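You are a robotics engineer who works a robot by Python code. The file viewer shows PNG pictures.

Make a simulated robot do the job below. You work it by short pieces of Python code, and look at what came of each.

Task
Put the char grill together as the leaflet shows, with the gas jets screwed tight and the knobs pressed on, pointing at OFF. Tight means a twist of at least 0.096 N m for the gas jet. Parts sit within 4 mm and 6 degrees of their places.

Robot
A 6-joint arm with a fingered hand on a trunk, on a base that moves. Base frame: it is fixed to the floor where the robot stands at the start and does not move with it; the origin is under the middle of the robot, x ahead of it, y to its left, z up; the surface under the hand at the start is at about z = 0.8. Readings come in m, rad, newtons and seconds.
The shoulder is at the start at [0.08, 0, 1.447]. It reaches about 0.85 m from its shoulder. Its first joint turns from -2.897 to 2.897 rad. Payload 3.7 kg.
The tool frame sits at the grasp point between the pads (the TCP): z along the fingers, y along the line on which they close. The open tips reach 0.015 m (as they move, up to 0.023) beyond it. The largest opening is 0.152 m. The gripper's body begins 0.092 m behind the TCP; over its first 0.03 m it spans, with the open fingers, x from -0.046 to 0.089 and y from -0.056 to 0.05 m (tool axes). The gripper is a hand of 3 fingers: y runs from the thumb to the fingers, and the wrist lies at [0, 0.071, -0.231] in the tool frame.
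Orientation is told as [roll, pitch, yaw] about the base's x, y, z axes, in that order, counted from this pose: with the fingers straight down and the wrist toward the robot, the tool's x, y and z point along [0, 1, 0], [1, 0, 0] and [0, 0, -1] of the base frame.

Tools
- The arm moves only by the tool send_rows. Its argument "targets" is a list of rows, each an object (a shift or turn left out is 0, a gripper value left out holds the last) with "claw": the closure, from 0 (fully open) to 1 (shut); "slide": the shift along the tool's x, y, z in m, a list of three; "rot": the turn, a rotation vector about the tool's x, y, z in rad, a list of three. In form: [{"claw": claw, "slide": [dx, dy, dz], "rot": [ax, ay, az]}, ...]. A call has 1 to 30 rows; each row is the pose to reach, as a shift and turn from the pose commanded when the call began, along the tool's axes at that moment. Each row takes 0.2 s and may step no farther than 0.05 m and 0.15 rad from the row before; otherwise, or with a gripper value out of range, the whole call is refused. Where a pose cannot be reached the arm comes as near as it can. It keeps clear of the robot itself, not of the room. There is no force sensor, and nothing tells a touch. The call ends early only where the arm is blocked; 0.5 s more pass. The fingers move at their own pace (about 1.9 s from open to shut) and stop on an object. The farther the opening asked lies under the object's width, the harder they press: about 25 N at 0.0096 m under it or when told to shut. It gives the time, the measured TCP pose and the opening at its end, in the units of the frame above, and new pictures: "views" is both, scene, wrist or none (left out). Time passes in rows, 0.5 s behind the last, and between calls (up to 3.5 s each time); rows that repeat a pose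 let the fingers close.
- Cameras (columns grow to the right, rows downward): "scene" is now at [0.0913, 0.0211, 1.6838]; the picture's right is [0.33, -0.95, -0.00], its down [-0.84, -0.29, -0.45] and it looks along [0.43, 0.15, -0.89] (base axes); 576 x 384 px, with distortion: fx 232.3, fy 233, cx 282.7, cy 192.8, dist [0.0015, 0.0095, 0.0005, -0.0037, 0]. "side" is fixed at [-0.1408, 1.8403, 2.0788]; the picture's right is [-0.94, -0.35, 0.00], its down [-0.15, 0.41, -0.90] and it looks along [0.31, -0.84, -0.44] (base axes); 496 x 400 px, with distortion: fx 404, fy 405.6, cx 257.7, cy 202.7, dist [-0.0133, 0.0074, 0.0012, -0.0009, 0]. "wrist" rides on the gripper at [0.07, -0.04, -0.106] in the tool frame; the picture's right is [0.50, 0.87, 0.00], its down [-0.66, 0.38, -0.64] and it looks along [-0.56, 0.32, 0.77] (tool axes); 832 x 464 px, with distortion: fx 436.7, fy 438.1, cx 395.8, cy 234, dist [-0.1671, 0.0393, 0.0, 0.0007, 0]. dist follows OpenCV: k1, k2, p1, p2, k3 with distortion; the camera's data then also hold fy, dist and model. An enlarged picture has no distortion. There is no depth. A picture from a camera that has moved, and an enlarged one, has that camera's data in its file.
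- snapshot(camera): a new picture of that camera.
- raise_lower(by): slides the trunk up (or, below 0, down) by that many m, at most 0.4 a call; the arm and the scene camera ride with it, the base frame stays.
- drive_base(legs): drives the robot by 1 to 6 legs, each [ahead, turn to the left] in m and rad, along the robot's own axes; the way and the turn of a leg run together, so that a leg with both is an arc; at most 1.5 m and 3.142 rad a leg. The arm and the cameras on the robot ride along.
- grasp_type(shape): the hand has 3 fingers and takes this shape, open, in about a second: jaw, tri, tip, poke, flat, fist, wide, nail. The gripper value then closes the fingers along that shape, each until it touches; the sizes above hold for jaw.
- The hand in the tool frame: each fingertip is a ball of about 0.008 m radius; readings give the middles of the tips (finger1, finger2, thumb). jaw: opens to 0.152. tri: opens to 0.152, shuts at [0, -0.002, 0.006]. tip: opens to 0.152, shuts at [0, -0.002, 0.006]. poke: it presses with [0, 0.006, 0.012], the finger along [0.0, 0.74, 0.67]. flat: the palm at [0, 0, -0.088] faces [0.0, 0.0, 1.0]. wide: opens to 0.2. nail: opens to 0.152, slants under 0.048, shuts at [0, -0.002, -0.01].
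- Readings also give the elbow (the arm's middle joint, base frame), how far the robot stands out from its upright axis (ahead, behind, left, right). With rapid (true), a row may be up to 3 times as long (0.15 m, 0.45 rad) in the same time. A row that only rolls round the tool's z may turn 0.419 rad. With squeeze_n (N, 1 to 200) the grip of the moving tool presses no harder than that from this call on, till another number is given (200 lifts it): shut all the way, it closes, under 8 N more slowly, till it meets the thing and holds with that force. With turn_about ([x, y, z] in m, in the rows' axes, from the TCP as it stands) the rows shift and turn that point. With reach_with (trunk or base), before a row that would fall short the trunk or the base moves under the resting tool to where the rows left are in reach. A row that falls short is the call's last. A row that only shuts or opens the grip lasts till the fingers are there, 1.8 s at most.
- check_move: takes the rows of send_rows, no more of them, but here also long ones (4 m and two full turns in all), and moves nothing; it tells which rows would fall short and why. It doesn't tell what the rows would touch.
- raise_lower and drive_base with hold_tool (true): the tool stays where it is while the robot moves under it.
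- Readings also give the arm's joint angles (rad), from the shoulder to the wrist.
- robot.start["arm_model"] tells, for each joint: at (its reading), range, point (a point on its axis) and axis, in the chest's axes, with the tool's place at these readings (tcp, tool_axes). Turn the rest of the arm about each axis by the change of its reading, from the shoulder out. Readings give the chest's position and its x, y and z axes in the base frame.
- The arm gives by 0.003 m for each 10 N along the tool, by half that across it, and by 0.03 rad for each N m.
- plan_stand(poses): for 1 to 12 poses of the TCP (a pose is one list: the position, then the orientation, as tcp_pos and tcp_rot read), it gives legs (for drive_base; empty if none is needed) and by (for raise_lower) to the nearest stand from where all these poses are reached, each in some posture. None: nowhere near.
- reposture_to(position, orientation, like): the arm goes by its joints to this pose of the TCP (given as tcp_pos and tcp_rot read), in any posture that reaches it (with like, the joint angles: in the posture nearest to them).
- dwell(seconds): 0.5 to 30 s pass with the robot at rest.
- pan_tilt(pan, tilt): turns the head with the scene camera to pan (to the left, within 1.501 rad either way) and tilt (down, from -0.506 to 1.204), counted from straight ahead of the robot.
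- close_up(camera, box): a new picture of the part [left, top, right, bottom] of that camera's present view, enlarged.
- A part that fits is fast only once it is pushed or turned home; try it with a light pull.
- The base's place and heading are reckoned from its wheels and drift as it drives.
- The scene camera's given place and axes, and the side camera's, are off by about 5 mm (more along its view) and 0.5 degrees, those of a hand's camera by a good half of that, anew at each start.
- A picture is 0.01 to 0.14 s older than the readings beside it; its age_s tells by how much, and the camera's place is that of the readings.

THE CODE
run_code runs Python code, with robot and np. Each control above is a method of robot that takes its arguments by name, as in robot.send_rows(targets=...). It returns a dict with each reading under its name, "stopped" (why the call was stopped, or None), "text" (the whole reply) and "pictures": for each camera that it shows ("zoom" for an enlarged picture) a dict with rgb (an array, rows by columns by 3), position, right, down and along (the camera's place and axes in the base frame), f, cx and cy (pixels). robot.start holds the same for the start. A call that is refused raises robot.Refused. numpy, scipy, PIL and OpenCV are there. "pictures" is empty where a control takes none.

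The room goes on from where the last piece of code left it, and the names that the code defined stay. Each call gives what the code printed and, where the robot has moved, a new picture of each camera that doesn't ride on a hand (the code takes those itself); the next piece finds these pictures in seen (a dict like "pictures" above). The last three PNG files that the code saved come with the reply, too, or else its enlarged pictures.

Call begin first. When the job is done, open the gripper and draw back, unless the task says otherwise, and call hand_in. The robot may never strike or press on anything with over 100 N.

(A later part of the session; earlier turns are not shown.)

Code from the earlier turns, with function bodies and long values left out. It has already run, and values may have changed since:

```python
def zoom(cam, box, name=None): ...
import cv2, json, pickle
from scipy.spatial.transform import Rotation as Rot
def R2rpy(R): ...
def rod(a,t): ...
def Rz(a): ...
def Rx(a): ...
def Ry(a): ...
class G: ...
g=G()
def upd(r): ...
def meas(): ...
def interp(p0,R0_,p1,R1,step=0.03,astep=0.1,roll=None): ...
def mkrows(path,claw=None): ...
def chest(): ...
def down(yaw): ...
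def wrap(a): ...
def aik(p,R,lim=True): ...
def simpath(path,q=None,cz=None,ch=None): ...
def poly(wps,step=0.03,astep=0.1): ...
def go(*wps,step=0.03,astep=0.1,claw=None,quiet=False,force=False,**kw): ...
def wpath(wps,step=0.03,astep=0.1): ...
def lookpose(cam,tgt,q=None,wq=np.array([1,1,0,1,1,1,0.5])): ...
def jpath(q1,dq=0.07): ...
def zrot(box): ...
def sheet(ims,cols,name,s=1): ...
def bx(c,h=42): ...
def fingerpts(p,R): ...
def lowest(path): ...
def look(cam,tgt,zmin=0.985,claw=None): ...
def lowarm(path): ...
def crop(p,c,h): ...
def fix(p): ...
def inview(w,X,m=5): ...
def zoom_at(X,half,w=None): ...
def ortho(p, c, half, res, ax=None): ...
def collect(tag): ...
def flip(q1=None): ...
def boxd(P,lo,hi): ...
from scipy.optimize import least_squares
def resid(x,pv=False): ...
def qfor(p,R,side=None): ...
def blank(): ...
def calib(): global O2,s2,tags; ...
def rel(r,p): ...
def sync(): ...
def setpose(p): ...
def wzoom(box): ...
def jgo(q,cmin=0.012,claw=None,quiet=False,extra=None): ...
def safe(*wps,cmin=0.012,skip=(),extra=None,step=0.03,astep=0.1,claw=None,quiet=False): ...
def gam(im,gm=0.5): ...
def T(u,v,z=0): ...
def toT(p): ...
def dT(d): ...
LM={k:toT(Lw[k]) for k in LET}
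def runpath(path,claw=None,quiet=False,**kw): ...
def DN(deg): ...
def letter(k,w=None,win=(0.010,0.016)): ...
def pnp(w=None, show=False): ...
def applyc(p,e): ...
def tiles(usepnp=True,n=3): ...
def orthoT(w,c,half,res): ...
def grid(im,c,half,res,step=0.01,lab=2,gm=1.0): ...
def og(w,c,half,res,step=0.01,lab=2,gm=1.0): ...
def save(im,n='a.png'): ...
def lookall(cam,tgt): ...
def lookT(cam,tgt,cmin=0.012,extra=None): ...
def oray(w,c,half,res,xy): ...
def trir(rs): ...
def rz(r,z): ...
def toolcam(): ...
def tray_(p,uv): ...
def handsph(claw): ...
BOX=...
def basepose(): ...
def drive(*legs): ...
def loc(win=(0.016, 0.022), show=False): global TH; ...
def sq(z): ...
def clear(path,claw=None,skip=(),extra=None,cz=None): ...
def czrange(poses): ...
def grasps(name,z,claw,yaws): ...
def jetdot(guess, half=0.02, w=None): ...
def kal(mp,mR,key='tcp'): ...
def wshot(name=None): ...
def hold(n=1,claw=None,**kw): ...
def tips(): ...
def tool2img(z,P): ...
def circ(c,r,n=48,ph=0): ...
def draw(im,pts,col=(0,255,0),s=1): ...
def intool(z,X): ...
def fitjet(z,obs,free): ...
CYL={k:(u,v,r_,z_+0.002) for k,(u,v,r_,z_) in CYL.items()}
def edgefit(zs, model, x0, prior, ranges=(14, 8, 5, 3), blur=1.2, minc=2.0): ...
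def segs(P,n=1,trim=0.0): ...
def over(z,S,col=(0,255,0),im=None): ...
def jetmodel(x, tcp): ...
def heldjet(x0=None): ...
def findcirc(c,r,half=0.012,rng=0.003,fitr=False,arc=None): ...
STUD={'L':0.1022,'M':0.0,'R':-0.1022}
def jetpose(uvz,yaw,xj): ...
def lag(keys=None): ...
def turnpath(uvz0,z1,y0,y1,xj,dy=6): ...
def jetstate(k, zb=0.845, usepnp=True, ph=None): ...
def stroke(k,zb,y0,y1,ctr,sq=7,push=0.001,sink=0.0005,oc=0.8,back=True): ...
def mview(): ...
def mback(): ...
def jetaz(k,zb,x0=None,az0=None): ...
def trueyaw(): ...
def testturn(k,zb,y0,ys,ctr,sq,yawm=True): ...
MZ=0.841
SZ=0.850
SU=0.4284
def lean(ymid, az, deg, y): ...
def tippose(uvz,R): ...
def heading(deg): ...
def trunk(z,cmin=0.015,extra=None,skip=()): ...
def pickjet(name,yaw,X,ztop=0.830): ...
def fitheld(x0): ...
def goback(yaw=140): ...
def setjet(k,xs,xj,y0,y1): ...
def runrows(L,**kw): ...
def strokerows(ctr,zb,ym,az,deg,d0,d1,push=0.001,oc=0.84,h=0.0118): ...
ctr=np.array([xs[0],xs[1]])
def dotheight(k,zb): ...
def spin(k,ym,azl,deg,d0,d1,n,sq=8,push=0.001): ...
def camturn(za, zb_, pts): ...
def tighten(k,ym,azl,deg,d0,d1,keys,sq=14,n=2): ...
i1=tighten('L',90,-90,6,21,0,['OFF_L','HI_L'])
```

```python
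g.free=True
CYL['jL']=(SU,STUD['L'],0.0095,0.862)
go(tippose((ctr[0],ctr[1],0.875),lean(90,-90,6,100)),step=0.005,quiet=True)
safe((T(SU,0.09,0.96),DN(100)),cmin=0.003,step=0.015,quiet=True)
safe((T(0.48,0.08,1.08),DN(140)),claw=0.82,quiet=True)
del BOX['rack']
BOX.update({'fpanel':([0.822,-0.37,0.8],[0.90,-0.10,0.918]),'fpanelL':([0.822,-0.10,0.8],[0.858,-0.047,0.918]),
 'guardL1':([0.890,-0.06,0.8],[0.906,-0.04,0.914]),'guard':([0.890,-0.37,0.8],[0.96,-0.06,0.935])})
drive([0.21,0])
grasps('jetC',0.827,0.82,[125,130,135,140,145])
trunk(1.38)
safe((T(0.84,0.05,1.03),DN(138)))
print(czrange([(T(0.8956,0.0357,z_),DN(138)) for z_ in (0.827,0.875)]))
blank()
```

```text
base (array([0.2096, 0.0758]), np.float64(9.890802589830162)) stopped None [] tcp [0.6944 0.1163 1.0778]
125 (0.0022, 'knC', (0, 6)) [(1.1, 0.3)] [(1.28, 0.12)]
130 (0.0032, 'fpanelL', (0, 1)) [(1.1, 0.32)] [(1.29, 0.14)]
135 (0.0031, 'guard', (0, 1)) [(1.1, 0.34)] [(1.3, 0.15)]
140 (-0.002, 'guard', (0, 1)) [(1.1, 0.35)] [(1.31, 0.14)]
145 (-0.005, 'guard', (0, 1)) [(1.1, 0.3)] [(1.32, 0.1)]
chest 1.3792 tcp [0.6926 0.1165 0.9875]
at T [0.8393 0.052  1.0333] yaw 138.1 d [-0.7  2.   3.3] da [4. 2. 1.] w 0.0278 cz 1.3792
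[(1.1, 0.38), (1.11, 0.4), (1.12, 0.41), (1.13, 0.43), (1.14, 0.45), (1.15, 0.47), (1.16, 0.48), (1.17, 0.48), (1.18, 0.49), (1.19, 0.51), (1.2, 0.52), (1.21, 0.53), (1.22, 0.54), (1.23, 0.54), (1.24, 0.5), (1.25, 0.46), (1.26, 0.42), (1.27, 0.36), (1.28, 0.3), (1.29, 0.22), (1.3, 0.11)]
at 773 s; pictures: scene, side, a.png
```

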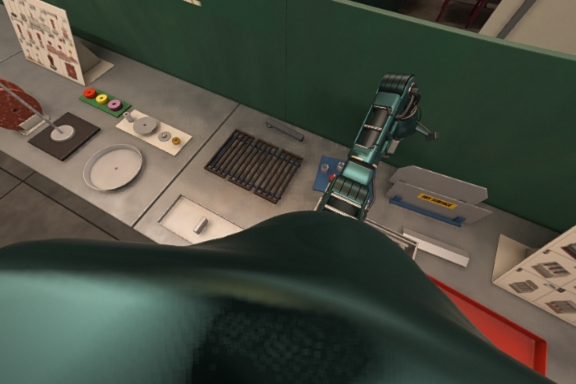

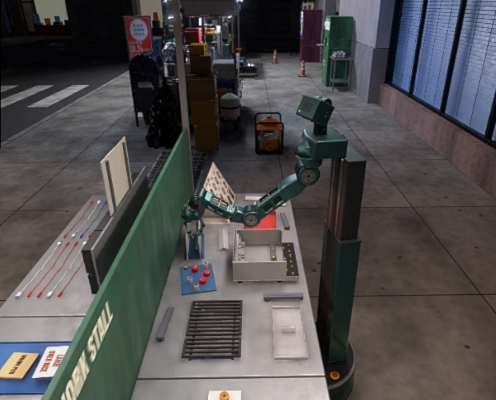

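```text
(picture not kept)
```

```python
RC=lean(133,73,3.5,133)
safe((T(0.87,0.06,1.0),RC),quiet=True)
trunk(1.275)
print(clear([tippose((0.8956,0.0357,0.821),RC)],0.82,skip=('jetC','mat','table')))
safe(tippose((0.8956,0.0357,0.87),RC),step=0.01,cmin=0.005)
wshot(); X,im,z=jetdot((0.8956,0.0357,0.830)); print(X); sheet([g.w['rgb'],zoom('side',[170,210,230,290])['rgb']],2,'a.png',0.8)
```

```text
chest 1.2766 tcp [0.8709 0.0599 0.8965]
(0.0056, 'knC', (0, 6))
at T [0.8957 0.0347 0.8759] yaw 133.0 d [ 0.  -1.4 -0.1] da [ 4. -2. -0.] w 0.0278 cz 1.2766
[0.8998 0.0346 0.83  ]
at 777 s; pictures: scene, side, a.png
```

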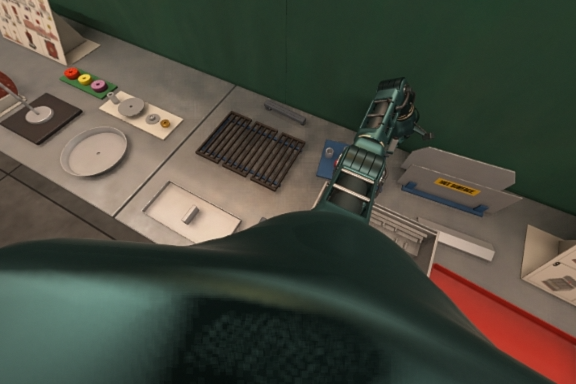

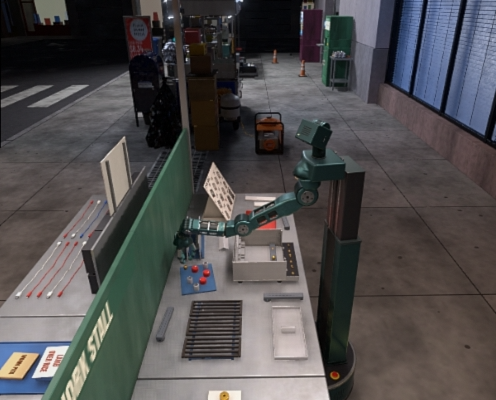

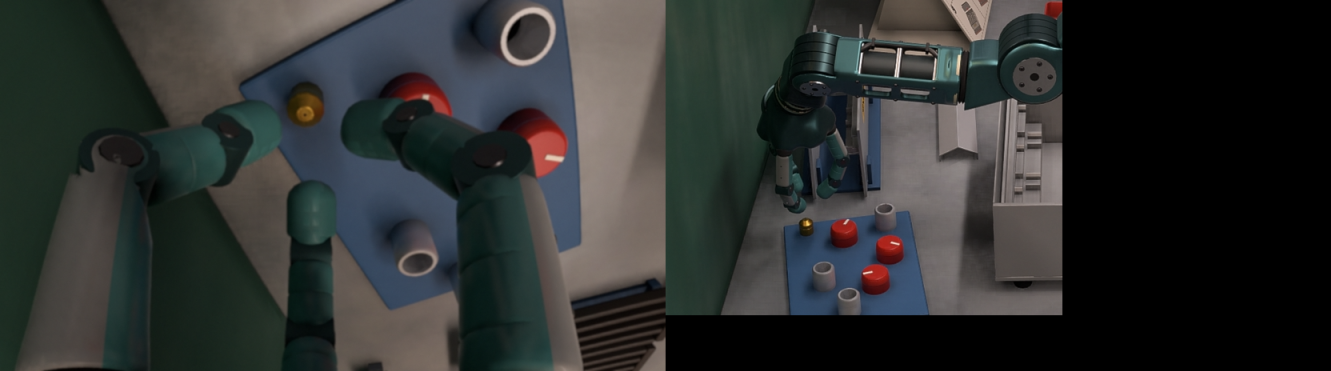

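```python
g.O=T(0.0035,-0.001,0); X=X-[0.0035,-0.001,0]
def pickjet(name,R,X,ztop=0.830):
    sk=(name,'mat','table')
    for zz in [0.845,0.8215]:
        safe(tippose((X[0],X[1],zz),R),step=0.006,cmin=0.002,skip=sk)
        wshot(); X,im,z=jetdot((X[0],X[1],ztop)); print(X)
    safe(tippose((X[0],X[1],0.8212),R),step=0.008,cmin=0.002,skip=sk,quiet=True)
    hold(3,1.0,squeeze_n=7); print(tips())
    w=wshot(); Rup=Rot.from_matrix(R.T@down(R2rpy(R)[2])).as_rotvec()
    z=zoom_at(T(X[0],X[1],0.82),0.014); tcp=z['tcp']; X,im,_=jetdot((X[0],X[1],ztop)); xb=tcp[1].T@(T(*X)-[0,0,0.02112]-tcp[0]); best=None
    for p0 in np.radians([-40,-32.5,-25,-17.5]):
        x,q=edgefit(z,lambda x:jetmodel(x,tcp),np.r_[xb,Rup[:2],p0],[0.001,0.001,0.001,0.04,0.04,0.3],ranges=(10,5,3))
        if best is None or q[0]<best[1][0]: best=(x,q)
    xa=best[0]; ia=over(z,jetmodel(xa,tcp))[:,170:660]; print(xa,best[1])
    go((g.p+[0,0,0.02],None),step=0.005,quiet=True); go((g.p+[0,0,0.04],None),step=0.015,quiet=True)
    wshot(); xb,ib=heldjet(xa); print(tips()); sheet([ia,ib],2,'a.png',0.8); del CYL[name]
    return xb
xj=pickjet('jetC',RC,X)
```

```text
at T [0.8947 0.0356 0.8502] yaw 133.1 d [-1.7 -0.4 -0.8] da [ 4. -2.  2.] w 0.0278 cz 1.2766
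[0.8962 0.0344 0.83  ]
Traceback (most recent call last):
  File "code89", line 19, in <module>
    xj=pickjet('jetC',RC,X)
  File "code89", line 6, in pickjet
    safe(tippose((X[0],X[1],zz),R),step=0.006,cmin=0.002,skip=sk)
    ~~~~^^^^^^^^^^^^^^^^^^^^^^^^^^^^^^^^^^^^^^^^^^^^^^^^^^^^^^^^^
  File "code35", line 56, in safe
    return go(*wps,step=step,astep=astep,claw=claw,quiet=quiet)
  File "code12", line 5, in go
    if (s['bad'] or s['jump']>0.6) and not force: raise RuntimeError('plan: %s'%s)
                                                  ^^^^^^^^^^^^^^^^^^^^^^^^^^^^^^^^
RuntimeError: plan: {'bad': [3], 'marg': -9.0, 'elbowz': 1.121, 'jump': 0.07, 'q': array([ 0.16,  1.03,  0.  ,  0.4 , -0.65, -1.03, -2.1 ])}
at 779 s; pictures: scene, side, 1237_zoom.png
```

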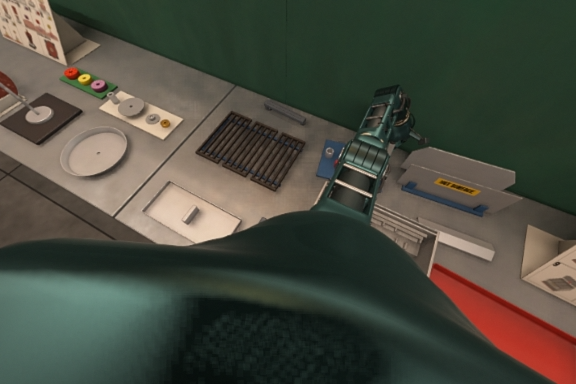

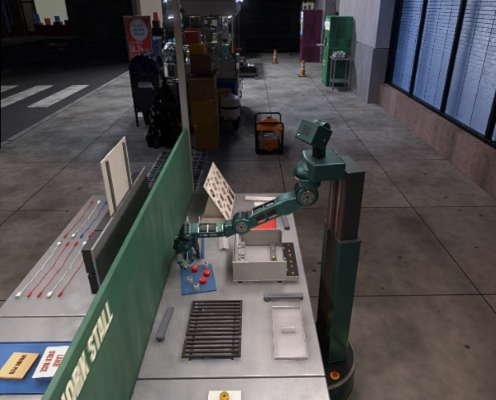

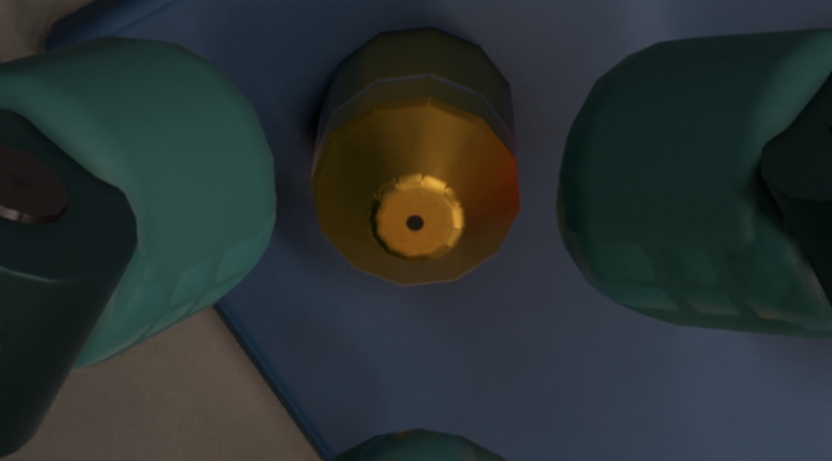

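```python
go((g.p+[0,0,0.045],None),step=0.015,quiet=True)
trunk(1.235,cmin=0.003,skip=('jetC',))
xj=pickjet('jetC',RC,np.array([0.8962,0.0344,0.83]))
```

```text
chest 1.2341 tcp [0.8968 0.0348 0.855 ]
at T [0.8951 0.0358 0.8494] yaw 133.1 d [-1.3  1.  -1.6] da [-2.  3.  1.] w 0.0278 cz 1.2342
[0.8965 0.0344 0.83  ]
at T [0.8979 0.035  0.8272] yaw 133.1 d [ 1.2  0.3 -0.3] da [-2.  5.  1.] w 0.0278 cz 1.2341
[0.8962 0.0346 0.83  ]
tips [[15.2, 8.0, 6.5], [-14.2, 7.5, 7.5], [0.1, -13.7, 5.9]] circle c [0.6 2.1] r 15.8 w 13.6
[ 0.0015  0.0007  0.017  -0.0278 -0.029  -0.4048] (0.25, 43)
jet base in tool mm [ 0.56  1.45 17.96] tilt deg [-2.8 -2.4] ph -23.3 (0.5, 43)
tips [[15.2, 8.0, 6.5], [-13.9, 8.1, 5.8], [0.1, -13.7, 5.9]] circle c [0.6 2. ] r 15.7 w 14.0
at 786 s; pictures: scene, side, a.png
```

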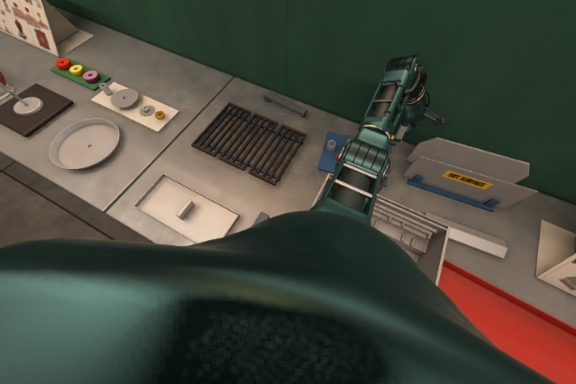

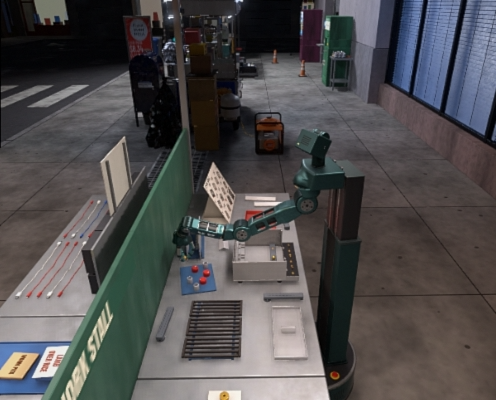

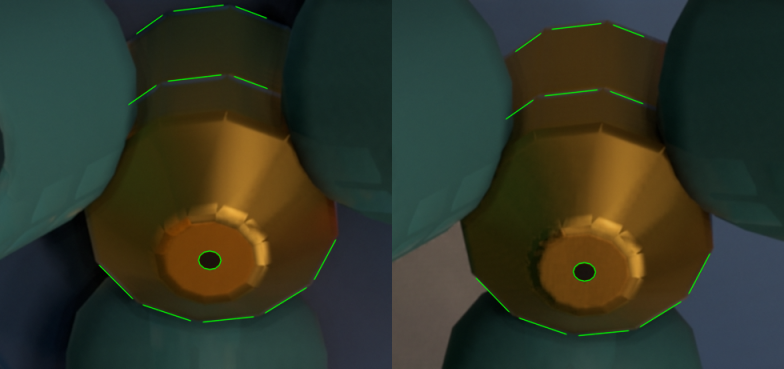

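```python
g.claw=0.9
def goback(yaw=140):
    trunk(1.476)
    safe((T(0.68,0.12,1.04),DN(yaw)),quiet=True)
    drive([-(basepose()[0][0]+0.0)/np.cos(np.radians(basepose()[1])),0])
    safe((T(0.37,-0.03,0.98),DN(140)),quiet=True)
    loc()
goback()
safe((T(SU,-0.08,0.97),DN(142)),quiet=True)
safe(jetpose((SU,STUD['R'],0.92),142,xj),step=0.015,cmin=0.004,quiet=True)
safe(jetpose((SU,STUD['R'],SZ+0.025),146,xj),step=0.01,cmin=0.004)
wshot('b.png'); xj,i1=heldjet(xj)
xs,q,i2=findcirc((SU,STUD['R'],SZ),0.003); print(xs,q)
sheet([i1,i2],2,'a.png',0.7)
```

```text
chest 1.4745 tcp [0.8968 0.0349 1.1295]
base (array([0.0019, 0.0464]), np.float64(9.31784479469935)) stopped None [] tcp [0.4724 0.086  1.0382]
loc n 2 shift mm [-3.6 -0.8] rot deg -0.19 res 0.01 scale 1.0001
loc n 4 shift mm [ 0. -0.] rot deg 0.04 res 0.09 scale 1.0008
at T [ 0.4312 -0.102   0.8924] yaw 146.4 d [ 1.6 -0.5 -0.6] da [-2. -0.  6.] w 0.0143 cz 1.4729
jet base in tool mm [ 1.24  1.19 17.33] tilt deg [-2.5 -1.6] ph -23.7 (0.25, 43)
[ 0.4281 -0.1025  0.003 ] (0.38, 36)
at 800 s; pictures: scene, side, b.png, a.png
```

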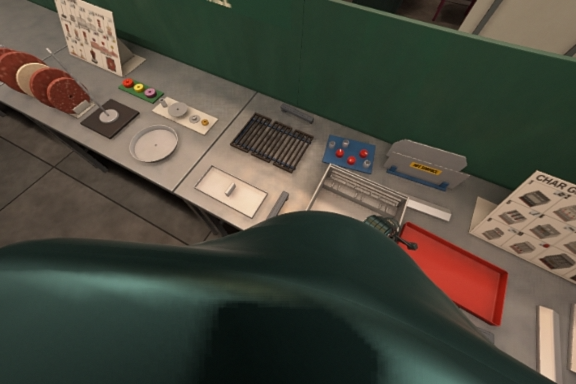

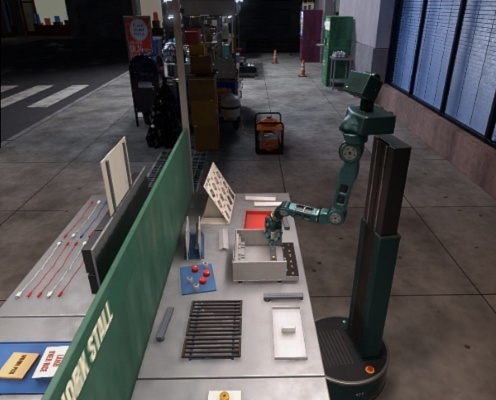

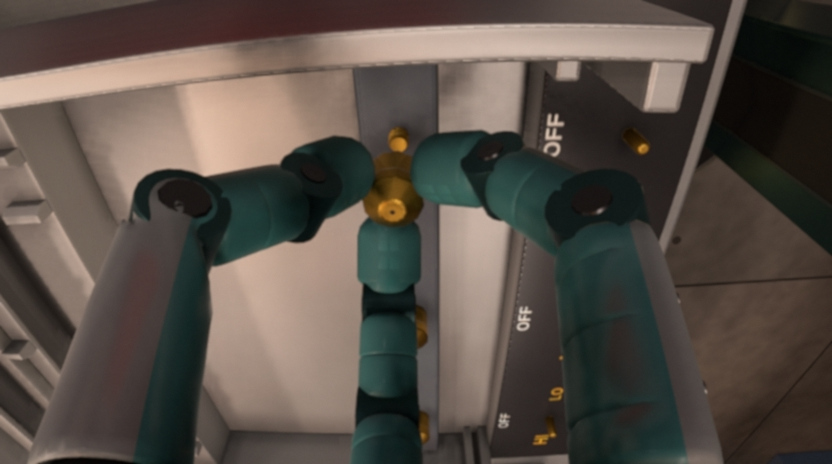

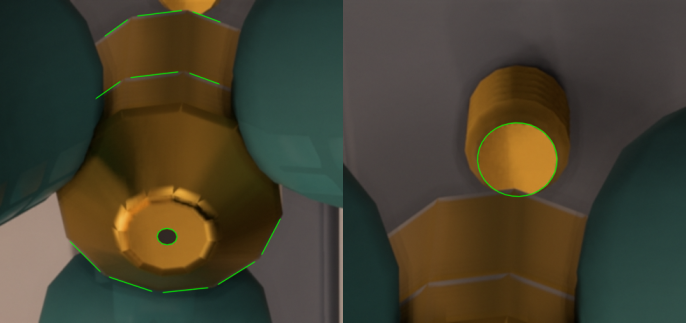

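```python
xj[:3]=(xj[:3]+np.array([0.00056,0.00145,0.01796]))/2
x2,i1=setjet('R',xs,xj,147,133)
zb=(g.cp+g.cR@x2[:3])[2]
if zb<0.8468:
    runpath([jetpose((xs[0],xs[1],0.8428),y,xj) for y in (147,143,139,136,133)])
    wshot(); x2,i1=heldjet(x2)
    go((g.p+[0,0,0.0015],None),quiet=True); hold(3,0.84); print(tips())
    ctr=np.array([xs[0],xs[1]])
    go(tippose((ctr[0],ctr[1],0.8452+0.0118),DN(146)),quiet=True,astep=0.04)
    print(jetaz('R',0.8452)[:2])
    for i in range(4):
        runrows(strokerows(ctr,0.8452,150,90,0,-4,-16,push=0.002),squeeze_n=8); a=jetaz('R',0.8452); print(a[:2],(g.dp*1000).round(1)); i1=a[2]
sheet([g.w['rgb'],i1],2,'a.png',0.7)
```

```text
(0.0068, 'wallR', (1, 20))
at T [ 0.4299 -0.1013  0.8719] yaw 146.7 d [0.6 0.3 1.2] da [-3.  1. -5.] w 0.0143 cz 1.4729
at T [ 0.429  -0.1019  0.8679] yaw 146.9 d [-0.4 -0.2  1.2] da [ 2.  0. -2.] w 0.0145 cz 1.4729
jet base in tool mm [ 1.34  1.11 17.25] tilt deg [-2.2 -1.2] ph -23.5 (0.39, 43)
   base z 0.8507
at T [ 0.4299 -0.1014  0.866 ] yaw 146.9 d [0.6 0.3 1.8] da [ 2.  0. -2.] w 0.0145 cz 1.4729
jet base in tool mm [ 1.56  1.06 17.03] tilt deg [-2.3 -1. ] ph -23.8 (0.45, 43)
   base z 0.8493
at T [ 0.4295 -0.1024  0.8632] yaw 146.9 d [ 0.2 -0.8  2.3] da [ 2.  0. -2.] w 0.0152 cz 1.4729
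jet base in tool mm [ 1.42  0.93 16.65] tilt deg [-2.4 -1.8] ph -23.2 (0.45, 35)
   base z 0.8462
at T [ 0.4295 -0.1027  0.8629] yaw 133.0 d [-0.  -0.8  2.4] da [-2.  1. -1.] w 0.0148 cz 1.4729
jet base in tool mm [ 1.36  1.12 16.35] tilt deg [-2.6 -1.5] ph -25.2 (0.19, 43)
tips [[18.7, 9.5, 5.6], [-16.9, 10.5, 5.6], [-0.5, -20.1, 6.0]] circle c [0.6 0.2] r 20.3 w 23.3
(np.float64(9.7), 0.29)
(np.float64(27.2), 0.44) [-0.5  0.   1. ]
(np.float64(16.5), 0.41) [-0.1  0.2  1.1]
(np.float64(7.6), 0.46) [-0.1 -0.1  1.4]
(np.float64(26.9), 0.25) [0.1 0.1 0.9]
at 824 s; pictures: scene, side, a.png
```

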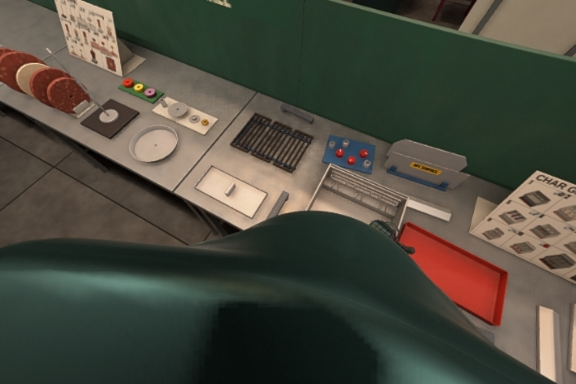

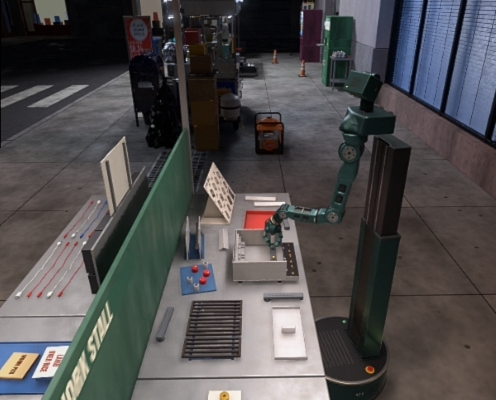

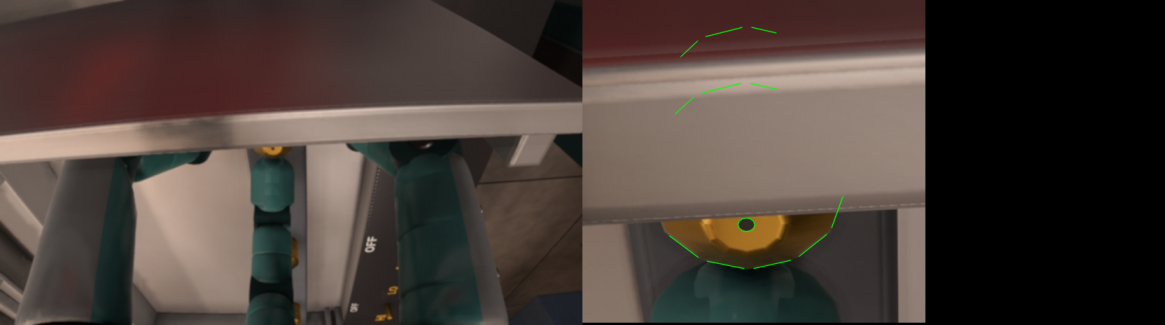

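```python
g.tot=56
i1=spin('R',150,90,6.5,-1,-22,5); sheet([g.w['rgb'],i1],2,'a.png',0.7)
```

```text
clearance (0.0038, 'wallR', (5, 20)) []
[18, 19, 19, 19, 20] total 151 expected base 0.8447 seen 0.8425 [0.  1.  0.3]
at 844 s; pictures: scene, side, a.png
```

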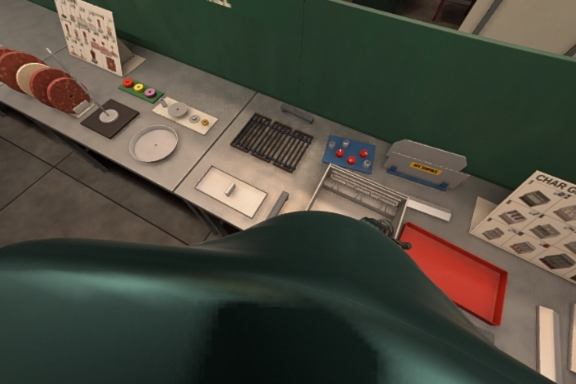

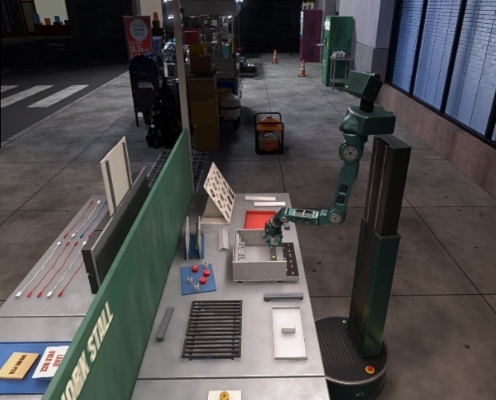

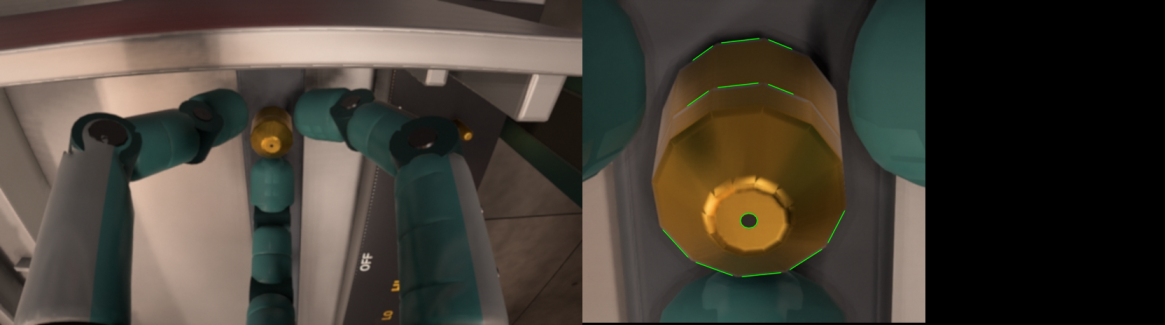

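```python
strokerows.__defaults__=(0.001,0.84,0.011)
for j in range(4):
    t0=g.tot; i1=spin('R',150,90,6.5,-1,-22,14)
    if g.tot-t0<14*16.5: break
sheet([g.w['rgb'],i1],2,'a.png',0.6)
```

```text
clearance (0.0038, 'wallR', (5, 20)) []
[20, 20, 19, 19, 20, 19, 20, 19, 19, 19, 18, 19, 20, 19] total 421 expected base 0.8438 seen 0.8440 [ 0.7 -0.9 -0.3]
clearance (0.0038, 'wallR', (5, 20)) []
[18, 20, 19, 20, 20, 19, 20, 20, 21, 19, 20, 19, 18, 20] total 693 expected base 0.8429 seen 0.8438 [ 0.2 -0.8  0.5]
clearance (0.0038, 'wallR', (5, 20)) []
[18, 20, 17, 19, 19, 19, 20, 18, 21, 18, 18, 19, 18, 20] total 958 expected base 0.8419 seen 0.8435 [-0.1 -1.2  0.2]
clearance (0.0038, 'wallR', (5, 20)) []
[16, 20, 20, 18, 20, 11, 4] total 1067 expected base 0.8415 seen 0.8429 [ 0.6 -0.9 -2.1]
at 1030 s; pictures: scene, side, a.png
```

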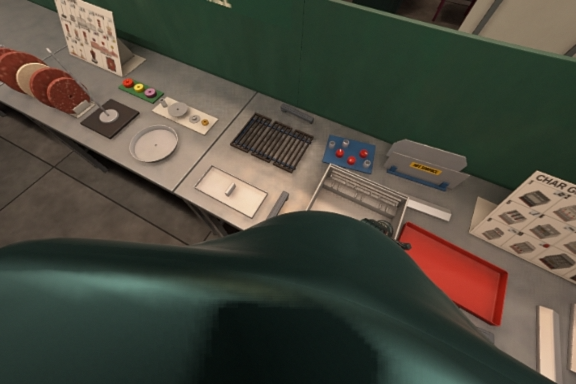

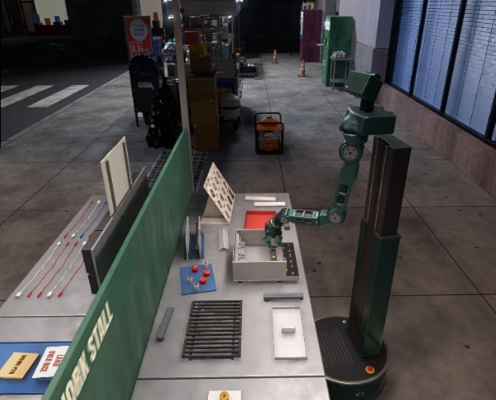

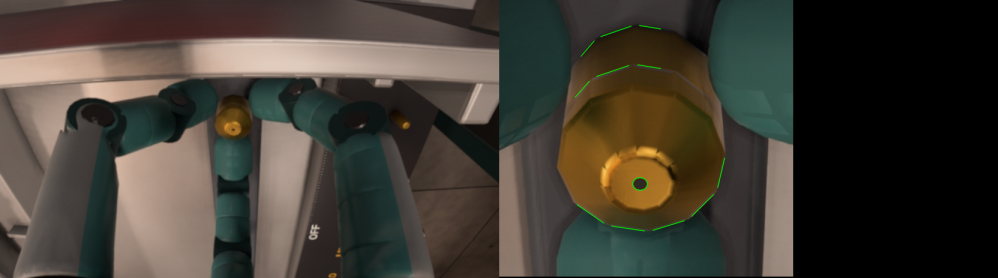

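```python
strokerows.__defaults__=(0.001,0.835,0.012)
i1=tighten('R',150,90,6.5,-1,-21,[],n=3); sheet([g.w['rgb'],i1],2,'a.png',0.6); print(tips())
```

```text
turned 6.8 lag by reading 1 mrad by camera None circle c [-1.   2.1] r 14.6 w 16.0 0.0245
turned 0.1 lag by reading 1 mrad by camera None circle c [-0.5  1.8] r 14.8 w 15.2 0.0245
turned 0.3 lag by reading 0 mrad by camera None circle c [-0.8  1.4] r 14.9 w 13.7 0.0252
tips [[18.7, 9.6, 6.3], [-18.2, 11.4, 6.7], [-0.1, -20.3, 5.3]] circle c [-0.2  0.6] r 20.9 w 25.2
at 1045 s; pictures: scene, side, a.png
```

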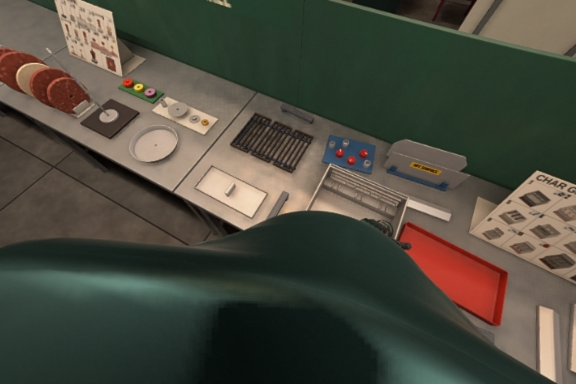

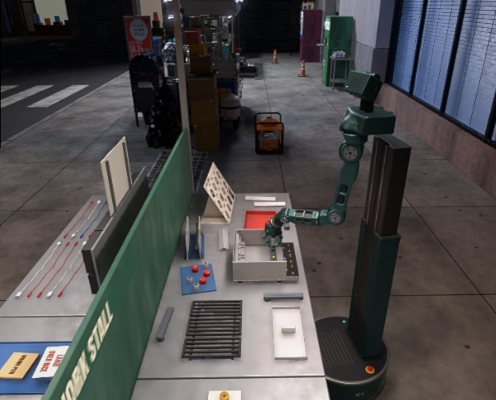

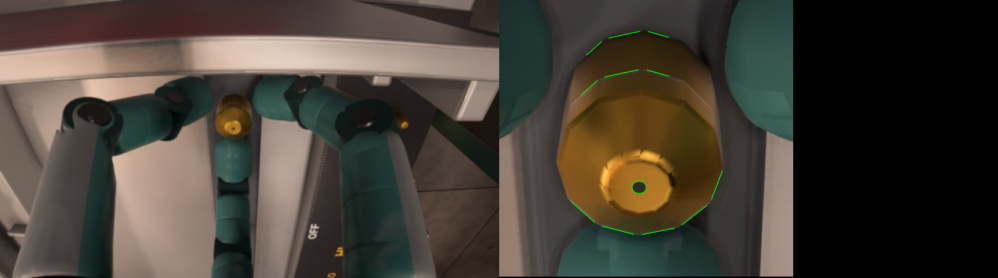

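```python
def loadtest(ym,azl,deg,d0,d1,keys):
    L=strokerows(ctr,MZ+0.0005,ym,azl,deg,d0,d1,0.0); m=[j for j,l in enumerate(L) if l[2]==1.0][-1]+1; pts=[LM[x] for x in keys]
    runrows(L[:2]+L[1:m],squeeze_n=14); r1=g.r['tcp_rot']; j1=g.r['joint angles']; w1=wshot(); z1=[zoom_at(T(*c),0.018) for c in pts]
    runrows(L[m:m+1]*4); r2=g.r['tcp_rot']; j2=g.r['joint angles']; w2=wshot(); z2=[zoom_at(T(*c),0.018) for c in pts]
    runrows(L[m+1:]); print(r1,r2,np.array(j1)-j2,camturn(z1,z2,pts)); return w1,z1
w1,z1=loadtest(150,90,6.5,-1,-17,['OFF_M','OFF_L'])
w1,z1=loadtest(150,90,6.5,-1,-14,['OFF_M','OFF_L'])
print(jetaz('R',MZ)[:2]); sheet([w1['rgb']]+[z['rgb'] for z in z1],3,'a.png',0.4)
```

```text
[0.094, 0.054, 2.697] [0.093, 0.055, 2.694] [ 0.002 -0.001  0.     0.001  0.003  0.001 -0.006] (np.float64(7.0), [[1.11, -0.14], [0.4, 0.01]])
[0.099, 0.061, 2.749] [0.099, 0.059, 2.747] [ 0.002 -0.002  0.     0.002  0.001  0.002 -0.004] (np.float64(10.6), [[-0.73, -3.2], [-1.84, -0.15]])
(np.float64(27.8), 0.1)
at 1056 s; pictures: scene, side, a.png
```

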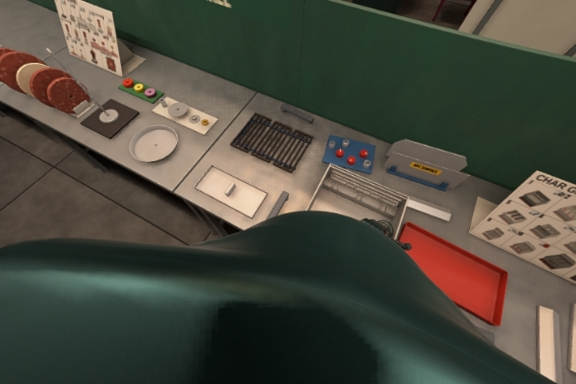

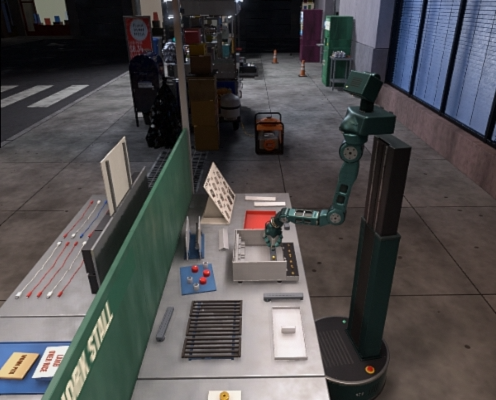

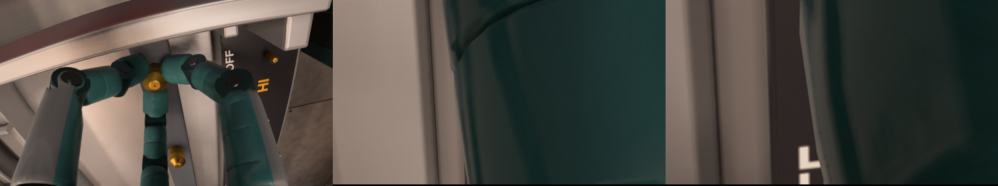

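```python
def posediff(z1,z2,pts,hw=0.006):
    obs=[]
    for a,b,c in zip(z1,z2,pts):
        b=dict(b); b['position']=a['position']; b['right'],b['down'],b['along']=a['right'],a['down'],a['along']
        ia=ortho(a,T(*c),hw,0.00004)[0][...,0].astype('f4'); ib=ortho(b,T(*c),hw,0.00004)[0][...,0].astype('f4')
        m=60; sc=cv2.matchTemplate(ib,ia[m:-m,m:-m],cv2.TM_CCOEFF_NORMED); iy,ix=np.unravel_index(sc.argmax(),sc.shape)
        obs.append((T(*c),T(c[0]-(iy-m)*0.00004,c[1]-(ix-m)*0.00004,c[2]),sc.max()))
    o=z1[0]['position']; cen=g.p
    def f(e):
        R=Rot.from_rotvec(e[3:]).as_matrix(); out=[]
        for P,Q,s in obs:
            v=R.T@(P-cen-e[:3])+cen-o; u=Q-o; out+=list((v[:2]/v[2]-u[:2]/u[2])*u[2]*1000)
        return np.r_[out,e[3:5]*5]
    s=least_squares(f,np.zeros(6),x_scale=1e-3); return 'free minus loaded: shift %s turn mrad %s rms %.3f match %s'%((dT(s.x[:3])*1000).round(2),(dT(s.x[3:])*1000).round(1),np.std(s.fun),[round(float(x[2]),2) for x in obs])
pts=[LM['OFF_R'],LM['HI_R'],(0.338,-0.1022,0.86),(SU,0,MZ+0.0211),(SU,-0.1022,MZ+0.0211)]
for d1 in (-14,-15):
    L=strokerows(ctr,MZ+0.0005,150,90,6.5,-1,d1,0.0); m=[j for j,l in enumerate(L) if l[2]==1.0][-1]+1
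    runrows(L[:2]+L[1:m],squeeze_n=14); wshot(); z1=[zoom_at(T(*c),0.012) for c in pts]
    runrows(L[m:m+1]*4); wshot(); z2=[zoom_at(T(*c),0.012) for c in pts]; print(posediff(z1,z2,pts))
    runrows(L[m+1:])
print(jetaz('R',MZ)[:2]); sheet([z['rgb'] for z in z1],5,'a.png',0.25)
```

```text
free minus loaded: shift [0.7  0.17 1.31] turn mrad [ -4.4 -15.8  -8.7] rms 0.257 match [0.78, 0.58, 1.0, 1.0, 0.98]
free minus loaded: shift [0.99 0.78 1.14] turn mrad [ -1.   -9.4 -15.5] rms 0.209 match [0.95, 0.49, 0.95, 0.8, 0.99]
(np.float64(25.7), 0.1)
at 1065 s; pictures: scene, side, a.png
```

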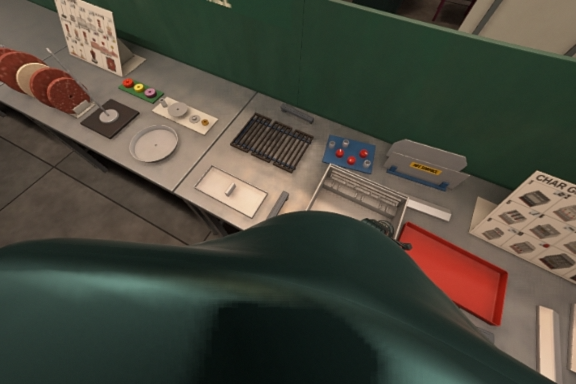

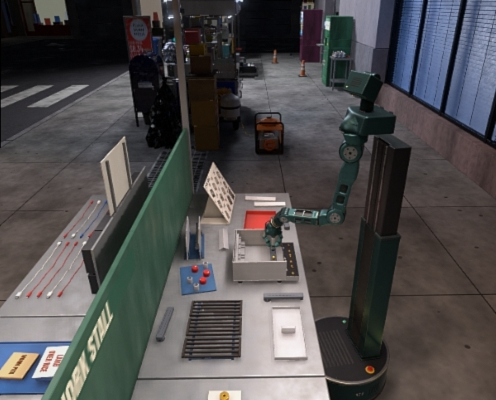

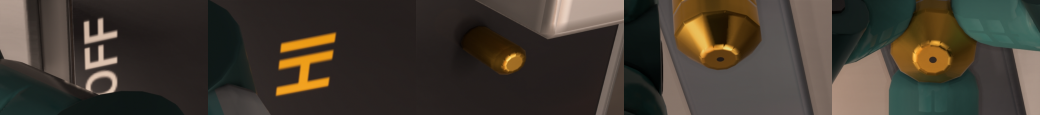

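```python
g.free=True
CYL['jR']=(SU,STUD['R'],0.0095,0.862)
go(tippose((ctr[0],ctr[1],0.875),lean(150,90,6.5,142)),step=0.005,quiet=True)
safe((T(SU,-0.09,0.96),DN(142)),cmin=0.003,step=0.015,quiet=True)
def gofwd(claw,u=0.205):
    safe((T(0.48,0.08,1.08),DN(140)),claw=claw,quiet=True)
    drive([(u-basepose()[0][0])/np.cos(np.radians(basepose()[1])),0])
gofwd(0.75)
for n,ys in [('slvA',[110,120,130,140,150,160]),('slvB',[110,120,130,140,150,160]),('slvC',[100,110,120,130,140,150,160])]:
    print(n); grasps(n,0.833,0.75,ys)
blank()
```

```text
base (array([0.2091, 0.0776]), np.float64(9.460039109268337)) stopped None [] tcp [0.6849 0.1121 1.079 ]
slvA
110 (0.0107, 'slvB', (0, 18)) [(1.2, 0.04)] [(1.34, 0.14)]
120 (0.0082, 'slvB', (0, 18)) [(1.16, 0.04)] [(1.36, 0.18)]
130 (0.0081, 'slvB', (0, 18)) [(1.12, 0.04)] [(1.38, 0.18)]
140 (0.0104, 'slvB', (0, 18)) [(1.1, 0.06)] [(1.4, 0.14)]
150 (0.01, 'knA', (0, 6)) [(1.1, 0.09)] [(1.41, 0.21)]
160 (0.0058, 'knA', (0, 6)) [(1.1, 0.12)] [(1.42, 0.23)]
slvB
110 (0.0065, 'knA', (0, 6)) [(1.1, 0.04)] [(1.29, 0.17)]
120 (0.0061, 'knA', (0, 6)) [(1.1, 0.09)] [(1.32, 0.14)]
130 (0.0074, 'knA', (0, 6)) [(1.1, 0.14)] [(1.34, 0.18)]
140 (0.0105, 'knA', (0, 6)) [(1.1, 0.18)] [(1.36, 0.17)]
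150 (0.015, 'knA', (0, 6)) [(1.1, 0.21)] [(1.38, 0.08)]
160 (0.015, 'slvA', (0, 12)) [(1.1, 0.2)] [(1.39, 0.11)]
slvC
100 (0.0037, 'knC', (0, 12)) [(1.21, 0.04)] [(1.42, 0.05)]
110 (0.0056, 'knC', (0, 12)) [(1.17, 0.03)] [(1.43, 0.18)]
120 (0.0081, 'fpanelL', (0, 20)) [(1.15, 0.04)] [(1.45, 0.04)]
130 (0.0139, 'fpanelL', (0, 20)) [(1.13, 0.05)] [(1.46, 0.1)]
140 (0.0128, 'knB', (0, 12)) [(1.11, 0.03)] [(1.47, 0.08)]
150 (0.01, 'knB', (0, 12)) [(1.1, 0.03)] [(1.47, 0.22)]
160 (0.009, 'knB', (0, 12)) [(1.21, 0.03)] [(1.48, 0.12)]
at 1072 s; pictures: scene, side, a.png
```

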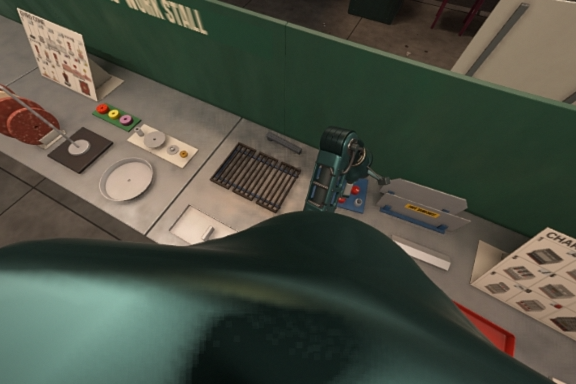

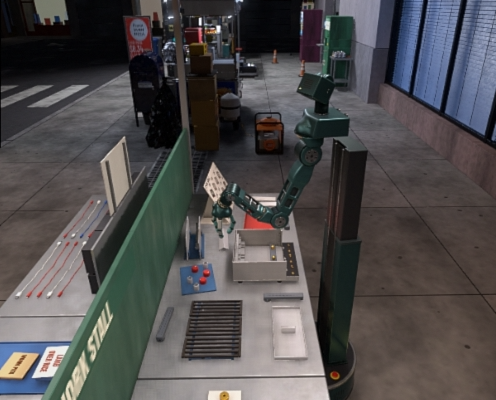

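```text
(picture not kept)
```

```python
def ringfit(c,ro=0.013,ri=0.0104,fitr=False,rng=0.007):
    x,q,_=findcirc(c,ri,half=0.022,rng=rng)
    z=zoom_at(T(x[0],x[1],c[2]-0.008),0.022)
    md=lambda x:segs(circ(T(x[0],x[1],c[2]),x[2],30))+segs(circ(T(x[0],x[1],c[2]),x[3],30))
    x,q=edgefit(z,md,[x[0],x[1],ro,ri],[0.002,0.002,0.0006 if fitr else 0.0001,0.0006 if fitr else 0.0001],ranges=(10,6,3))
    return x,q,over(z,md(x))[:,170:660]
safe((T(0.80,0.2,1.03),DN(145)),quiet=True)
trunk(1.35)
safe((T(0.8192,0.2058,0.885),DN(145)),step=0.015)
wshot('b.png'); x,q,i1=ringfit((0.8192,0.2058,0.839),fitr=True); print(x,q); save(i1)
```

```text
chest 1.3501 tcp [0.7978 0.1994 0.9086]
at T [0.8202 0.2033 0.8843] yaw 145.2 d [ 1.  -2.5 -0.7] da [-4. -4.  3.] w 0.0363 cz 1.3502
[0.8202 0.2043 0.0123 0.0101] (0.05, 60)
at 1077 s; pictures: scene, side, b.png, a.png
```

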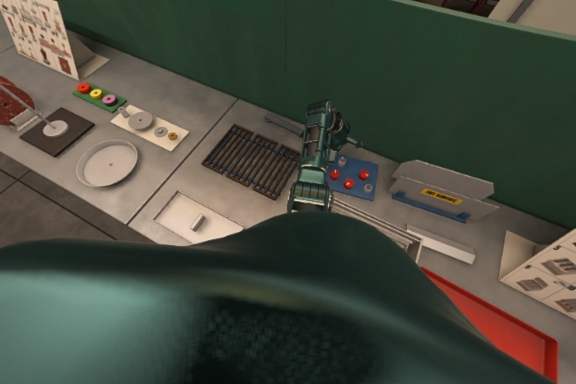

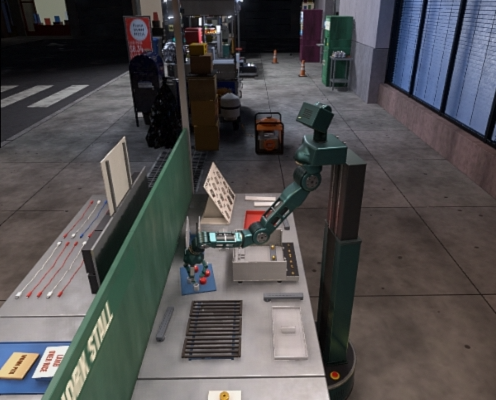

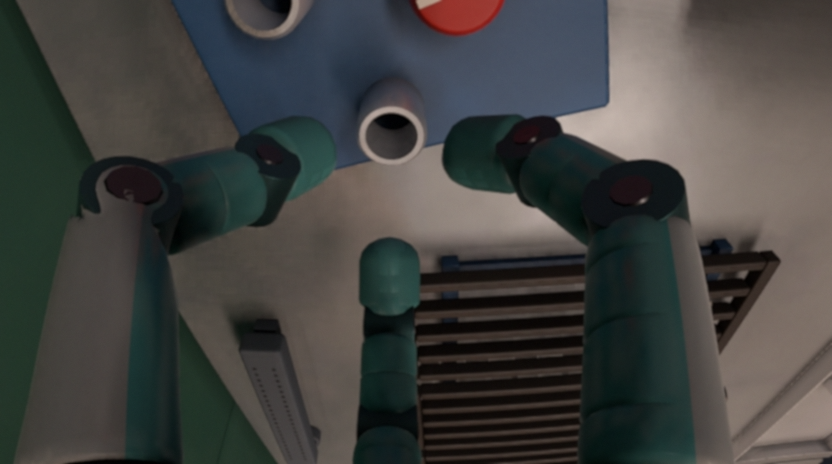

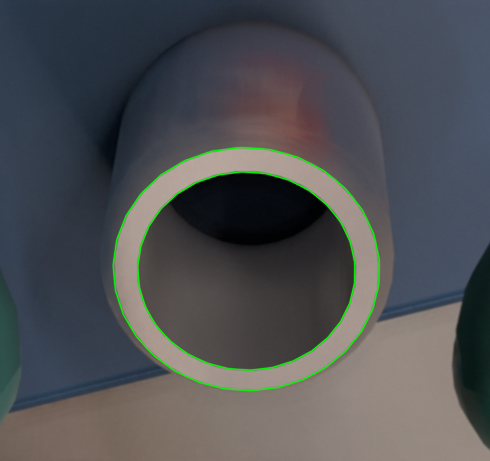

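```python
safe((T(x[0],x[1],0.855),None),step=0.01,skip=('slvA',),cmin=0.003,quiet=True)
wshot(); x,q,i1=ringfit((x[0],x[1],0.839),0.0123,0.0101,fitr=True,rng=0.003); print(x*1000,q)
safe((T(x[0],x[1],0.832),None),step=0.008,skip=('slvA','mat'),cmin=0.003,quiet=True)
wshot(); x,q,i1=ringfit((x[0],x[1],0.839),0.0123,0.0101,fitr=True,rng=0.003); print(x*1000,q)
save(zoom_at(T(x[0],x[1],0.83),0.025)['rgb'])
```

```text
[820.9584 204.1528  12.3451  10.0957] (0.05, 60)
[819.6407 203.1356  12.1775   9.9611] (0.05, 60)
at 1079 s; pictures: scene, side, a.png
```

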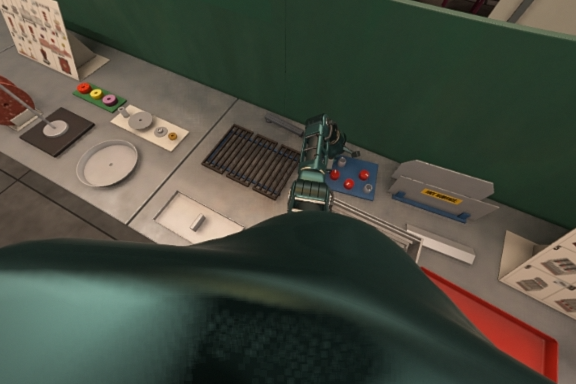

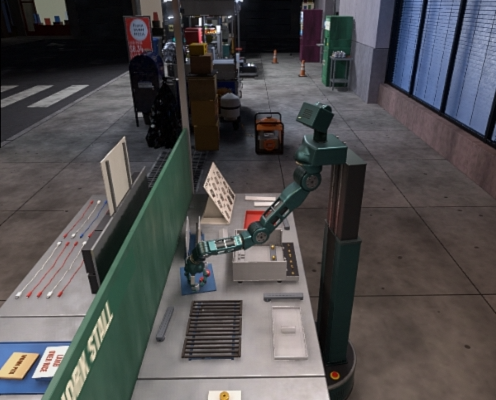

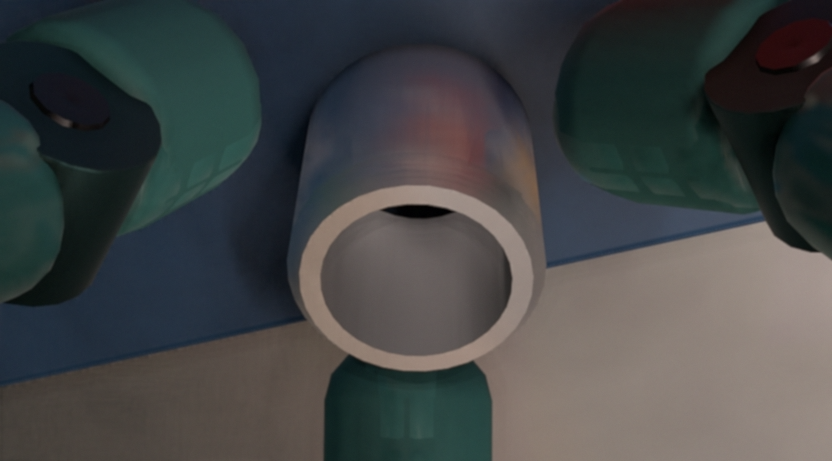

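```python
def arc(c,r,a0,a1,n):
    a=np.radians(np.linspace(a0,a1,n+1)); return np.array(c)+np.c_[r*np.cos(a),r*np.sin(a),0*a]
SL=dict(ro=0.0124,ri=0.0102,Rb=0.0135,H=0.028)
def slvmodel(x,tcp,d=None):
    d=SL if d is None else d; Rj=Rot.from_rotvec([x[3],x[4],0]).as_matrix()
    S=[]
    for P in [circ([0,0,-d['H']],d['ro'],24),circ([0,0,-d['H']],d['ri'],24),arc([0,0,0],d['Rb'],-62,2,10)]: S+=segs(x[:3]+P@Rj.T)
    return [(tcp[0]+tcp[1]@a,tcp[0]+tcp[1]@b) for a,b in S]
z=zoom_at(T(x[0],x[1],0.826),0.022); tcp=z['tcp']; xb=tcp[1].T@(T(x[0]+0.0002,x[1]+0.0014,0.809)-tcp[0])
def md(y):
    d=dict(ro=y[3],ri=y[4],Rb=y[5],H=y[6]); S=slvmodel(np.r_[y[:3],0,0],tcp,d)
    S+=[(tcp[0]+tcp[1]@a,tcp[0]+tcp[1]@b) for a,b in segs(y[:3]+arc([0,0,0],y[4],135,165,6))]
    o,_=toolcam(); az=np.arctan2(o[1]-y[1],o[0]-y[0]); dd=np.hypot(o[0]-y[0],o[1]-y[1])
    for s in (-1,1):
        a=az+s*np.arccos(y[5]/dd); P=[y[:3]+[y[5]*np.cos(a),y[5]*np.sin(a),-h] for h in (0.006,0.024)]
        S+=[(tcp[0]+tcp[1]@a,tcp[0]+tcp[1]@b) for a,b in segs(np.array(P),6)]
    return S
y,q=edgefit(z,md,np.r_[xb,0.0124,0.0102,0.0135,0.028],[0.002,0.002,1e-5,0.001,0.001,0.001,0.003],ranges=(20,12,6,3)); print(y*1000,q,toT(tcp[0]+tcp[1]@y[:3]))
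save(over(z,md(y)))
```

```text
[-0.3054  1.4607 23.2153 12.6011 10.295  13.9431 26.9766] (0.07, 76) [0.8199 0.2054 0.809 ]
at 1079 s; pictures: a.png
```

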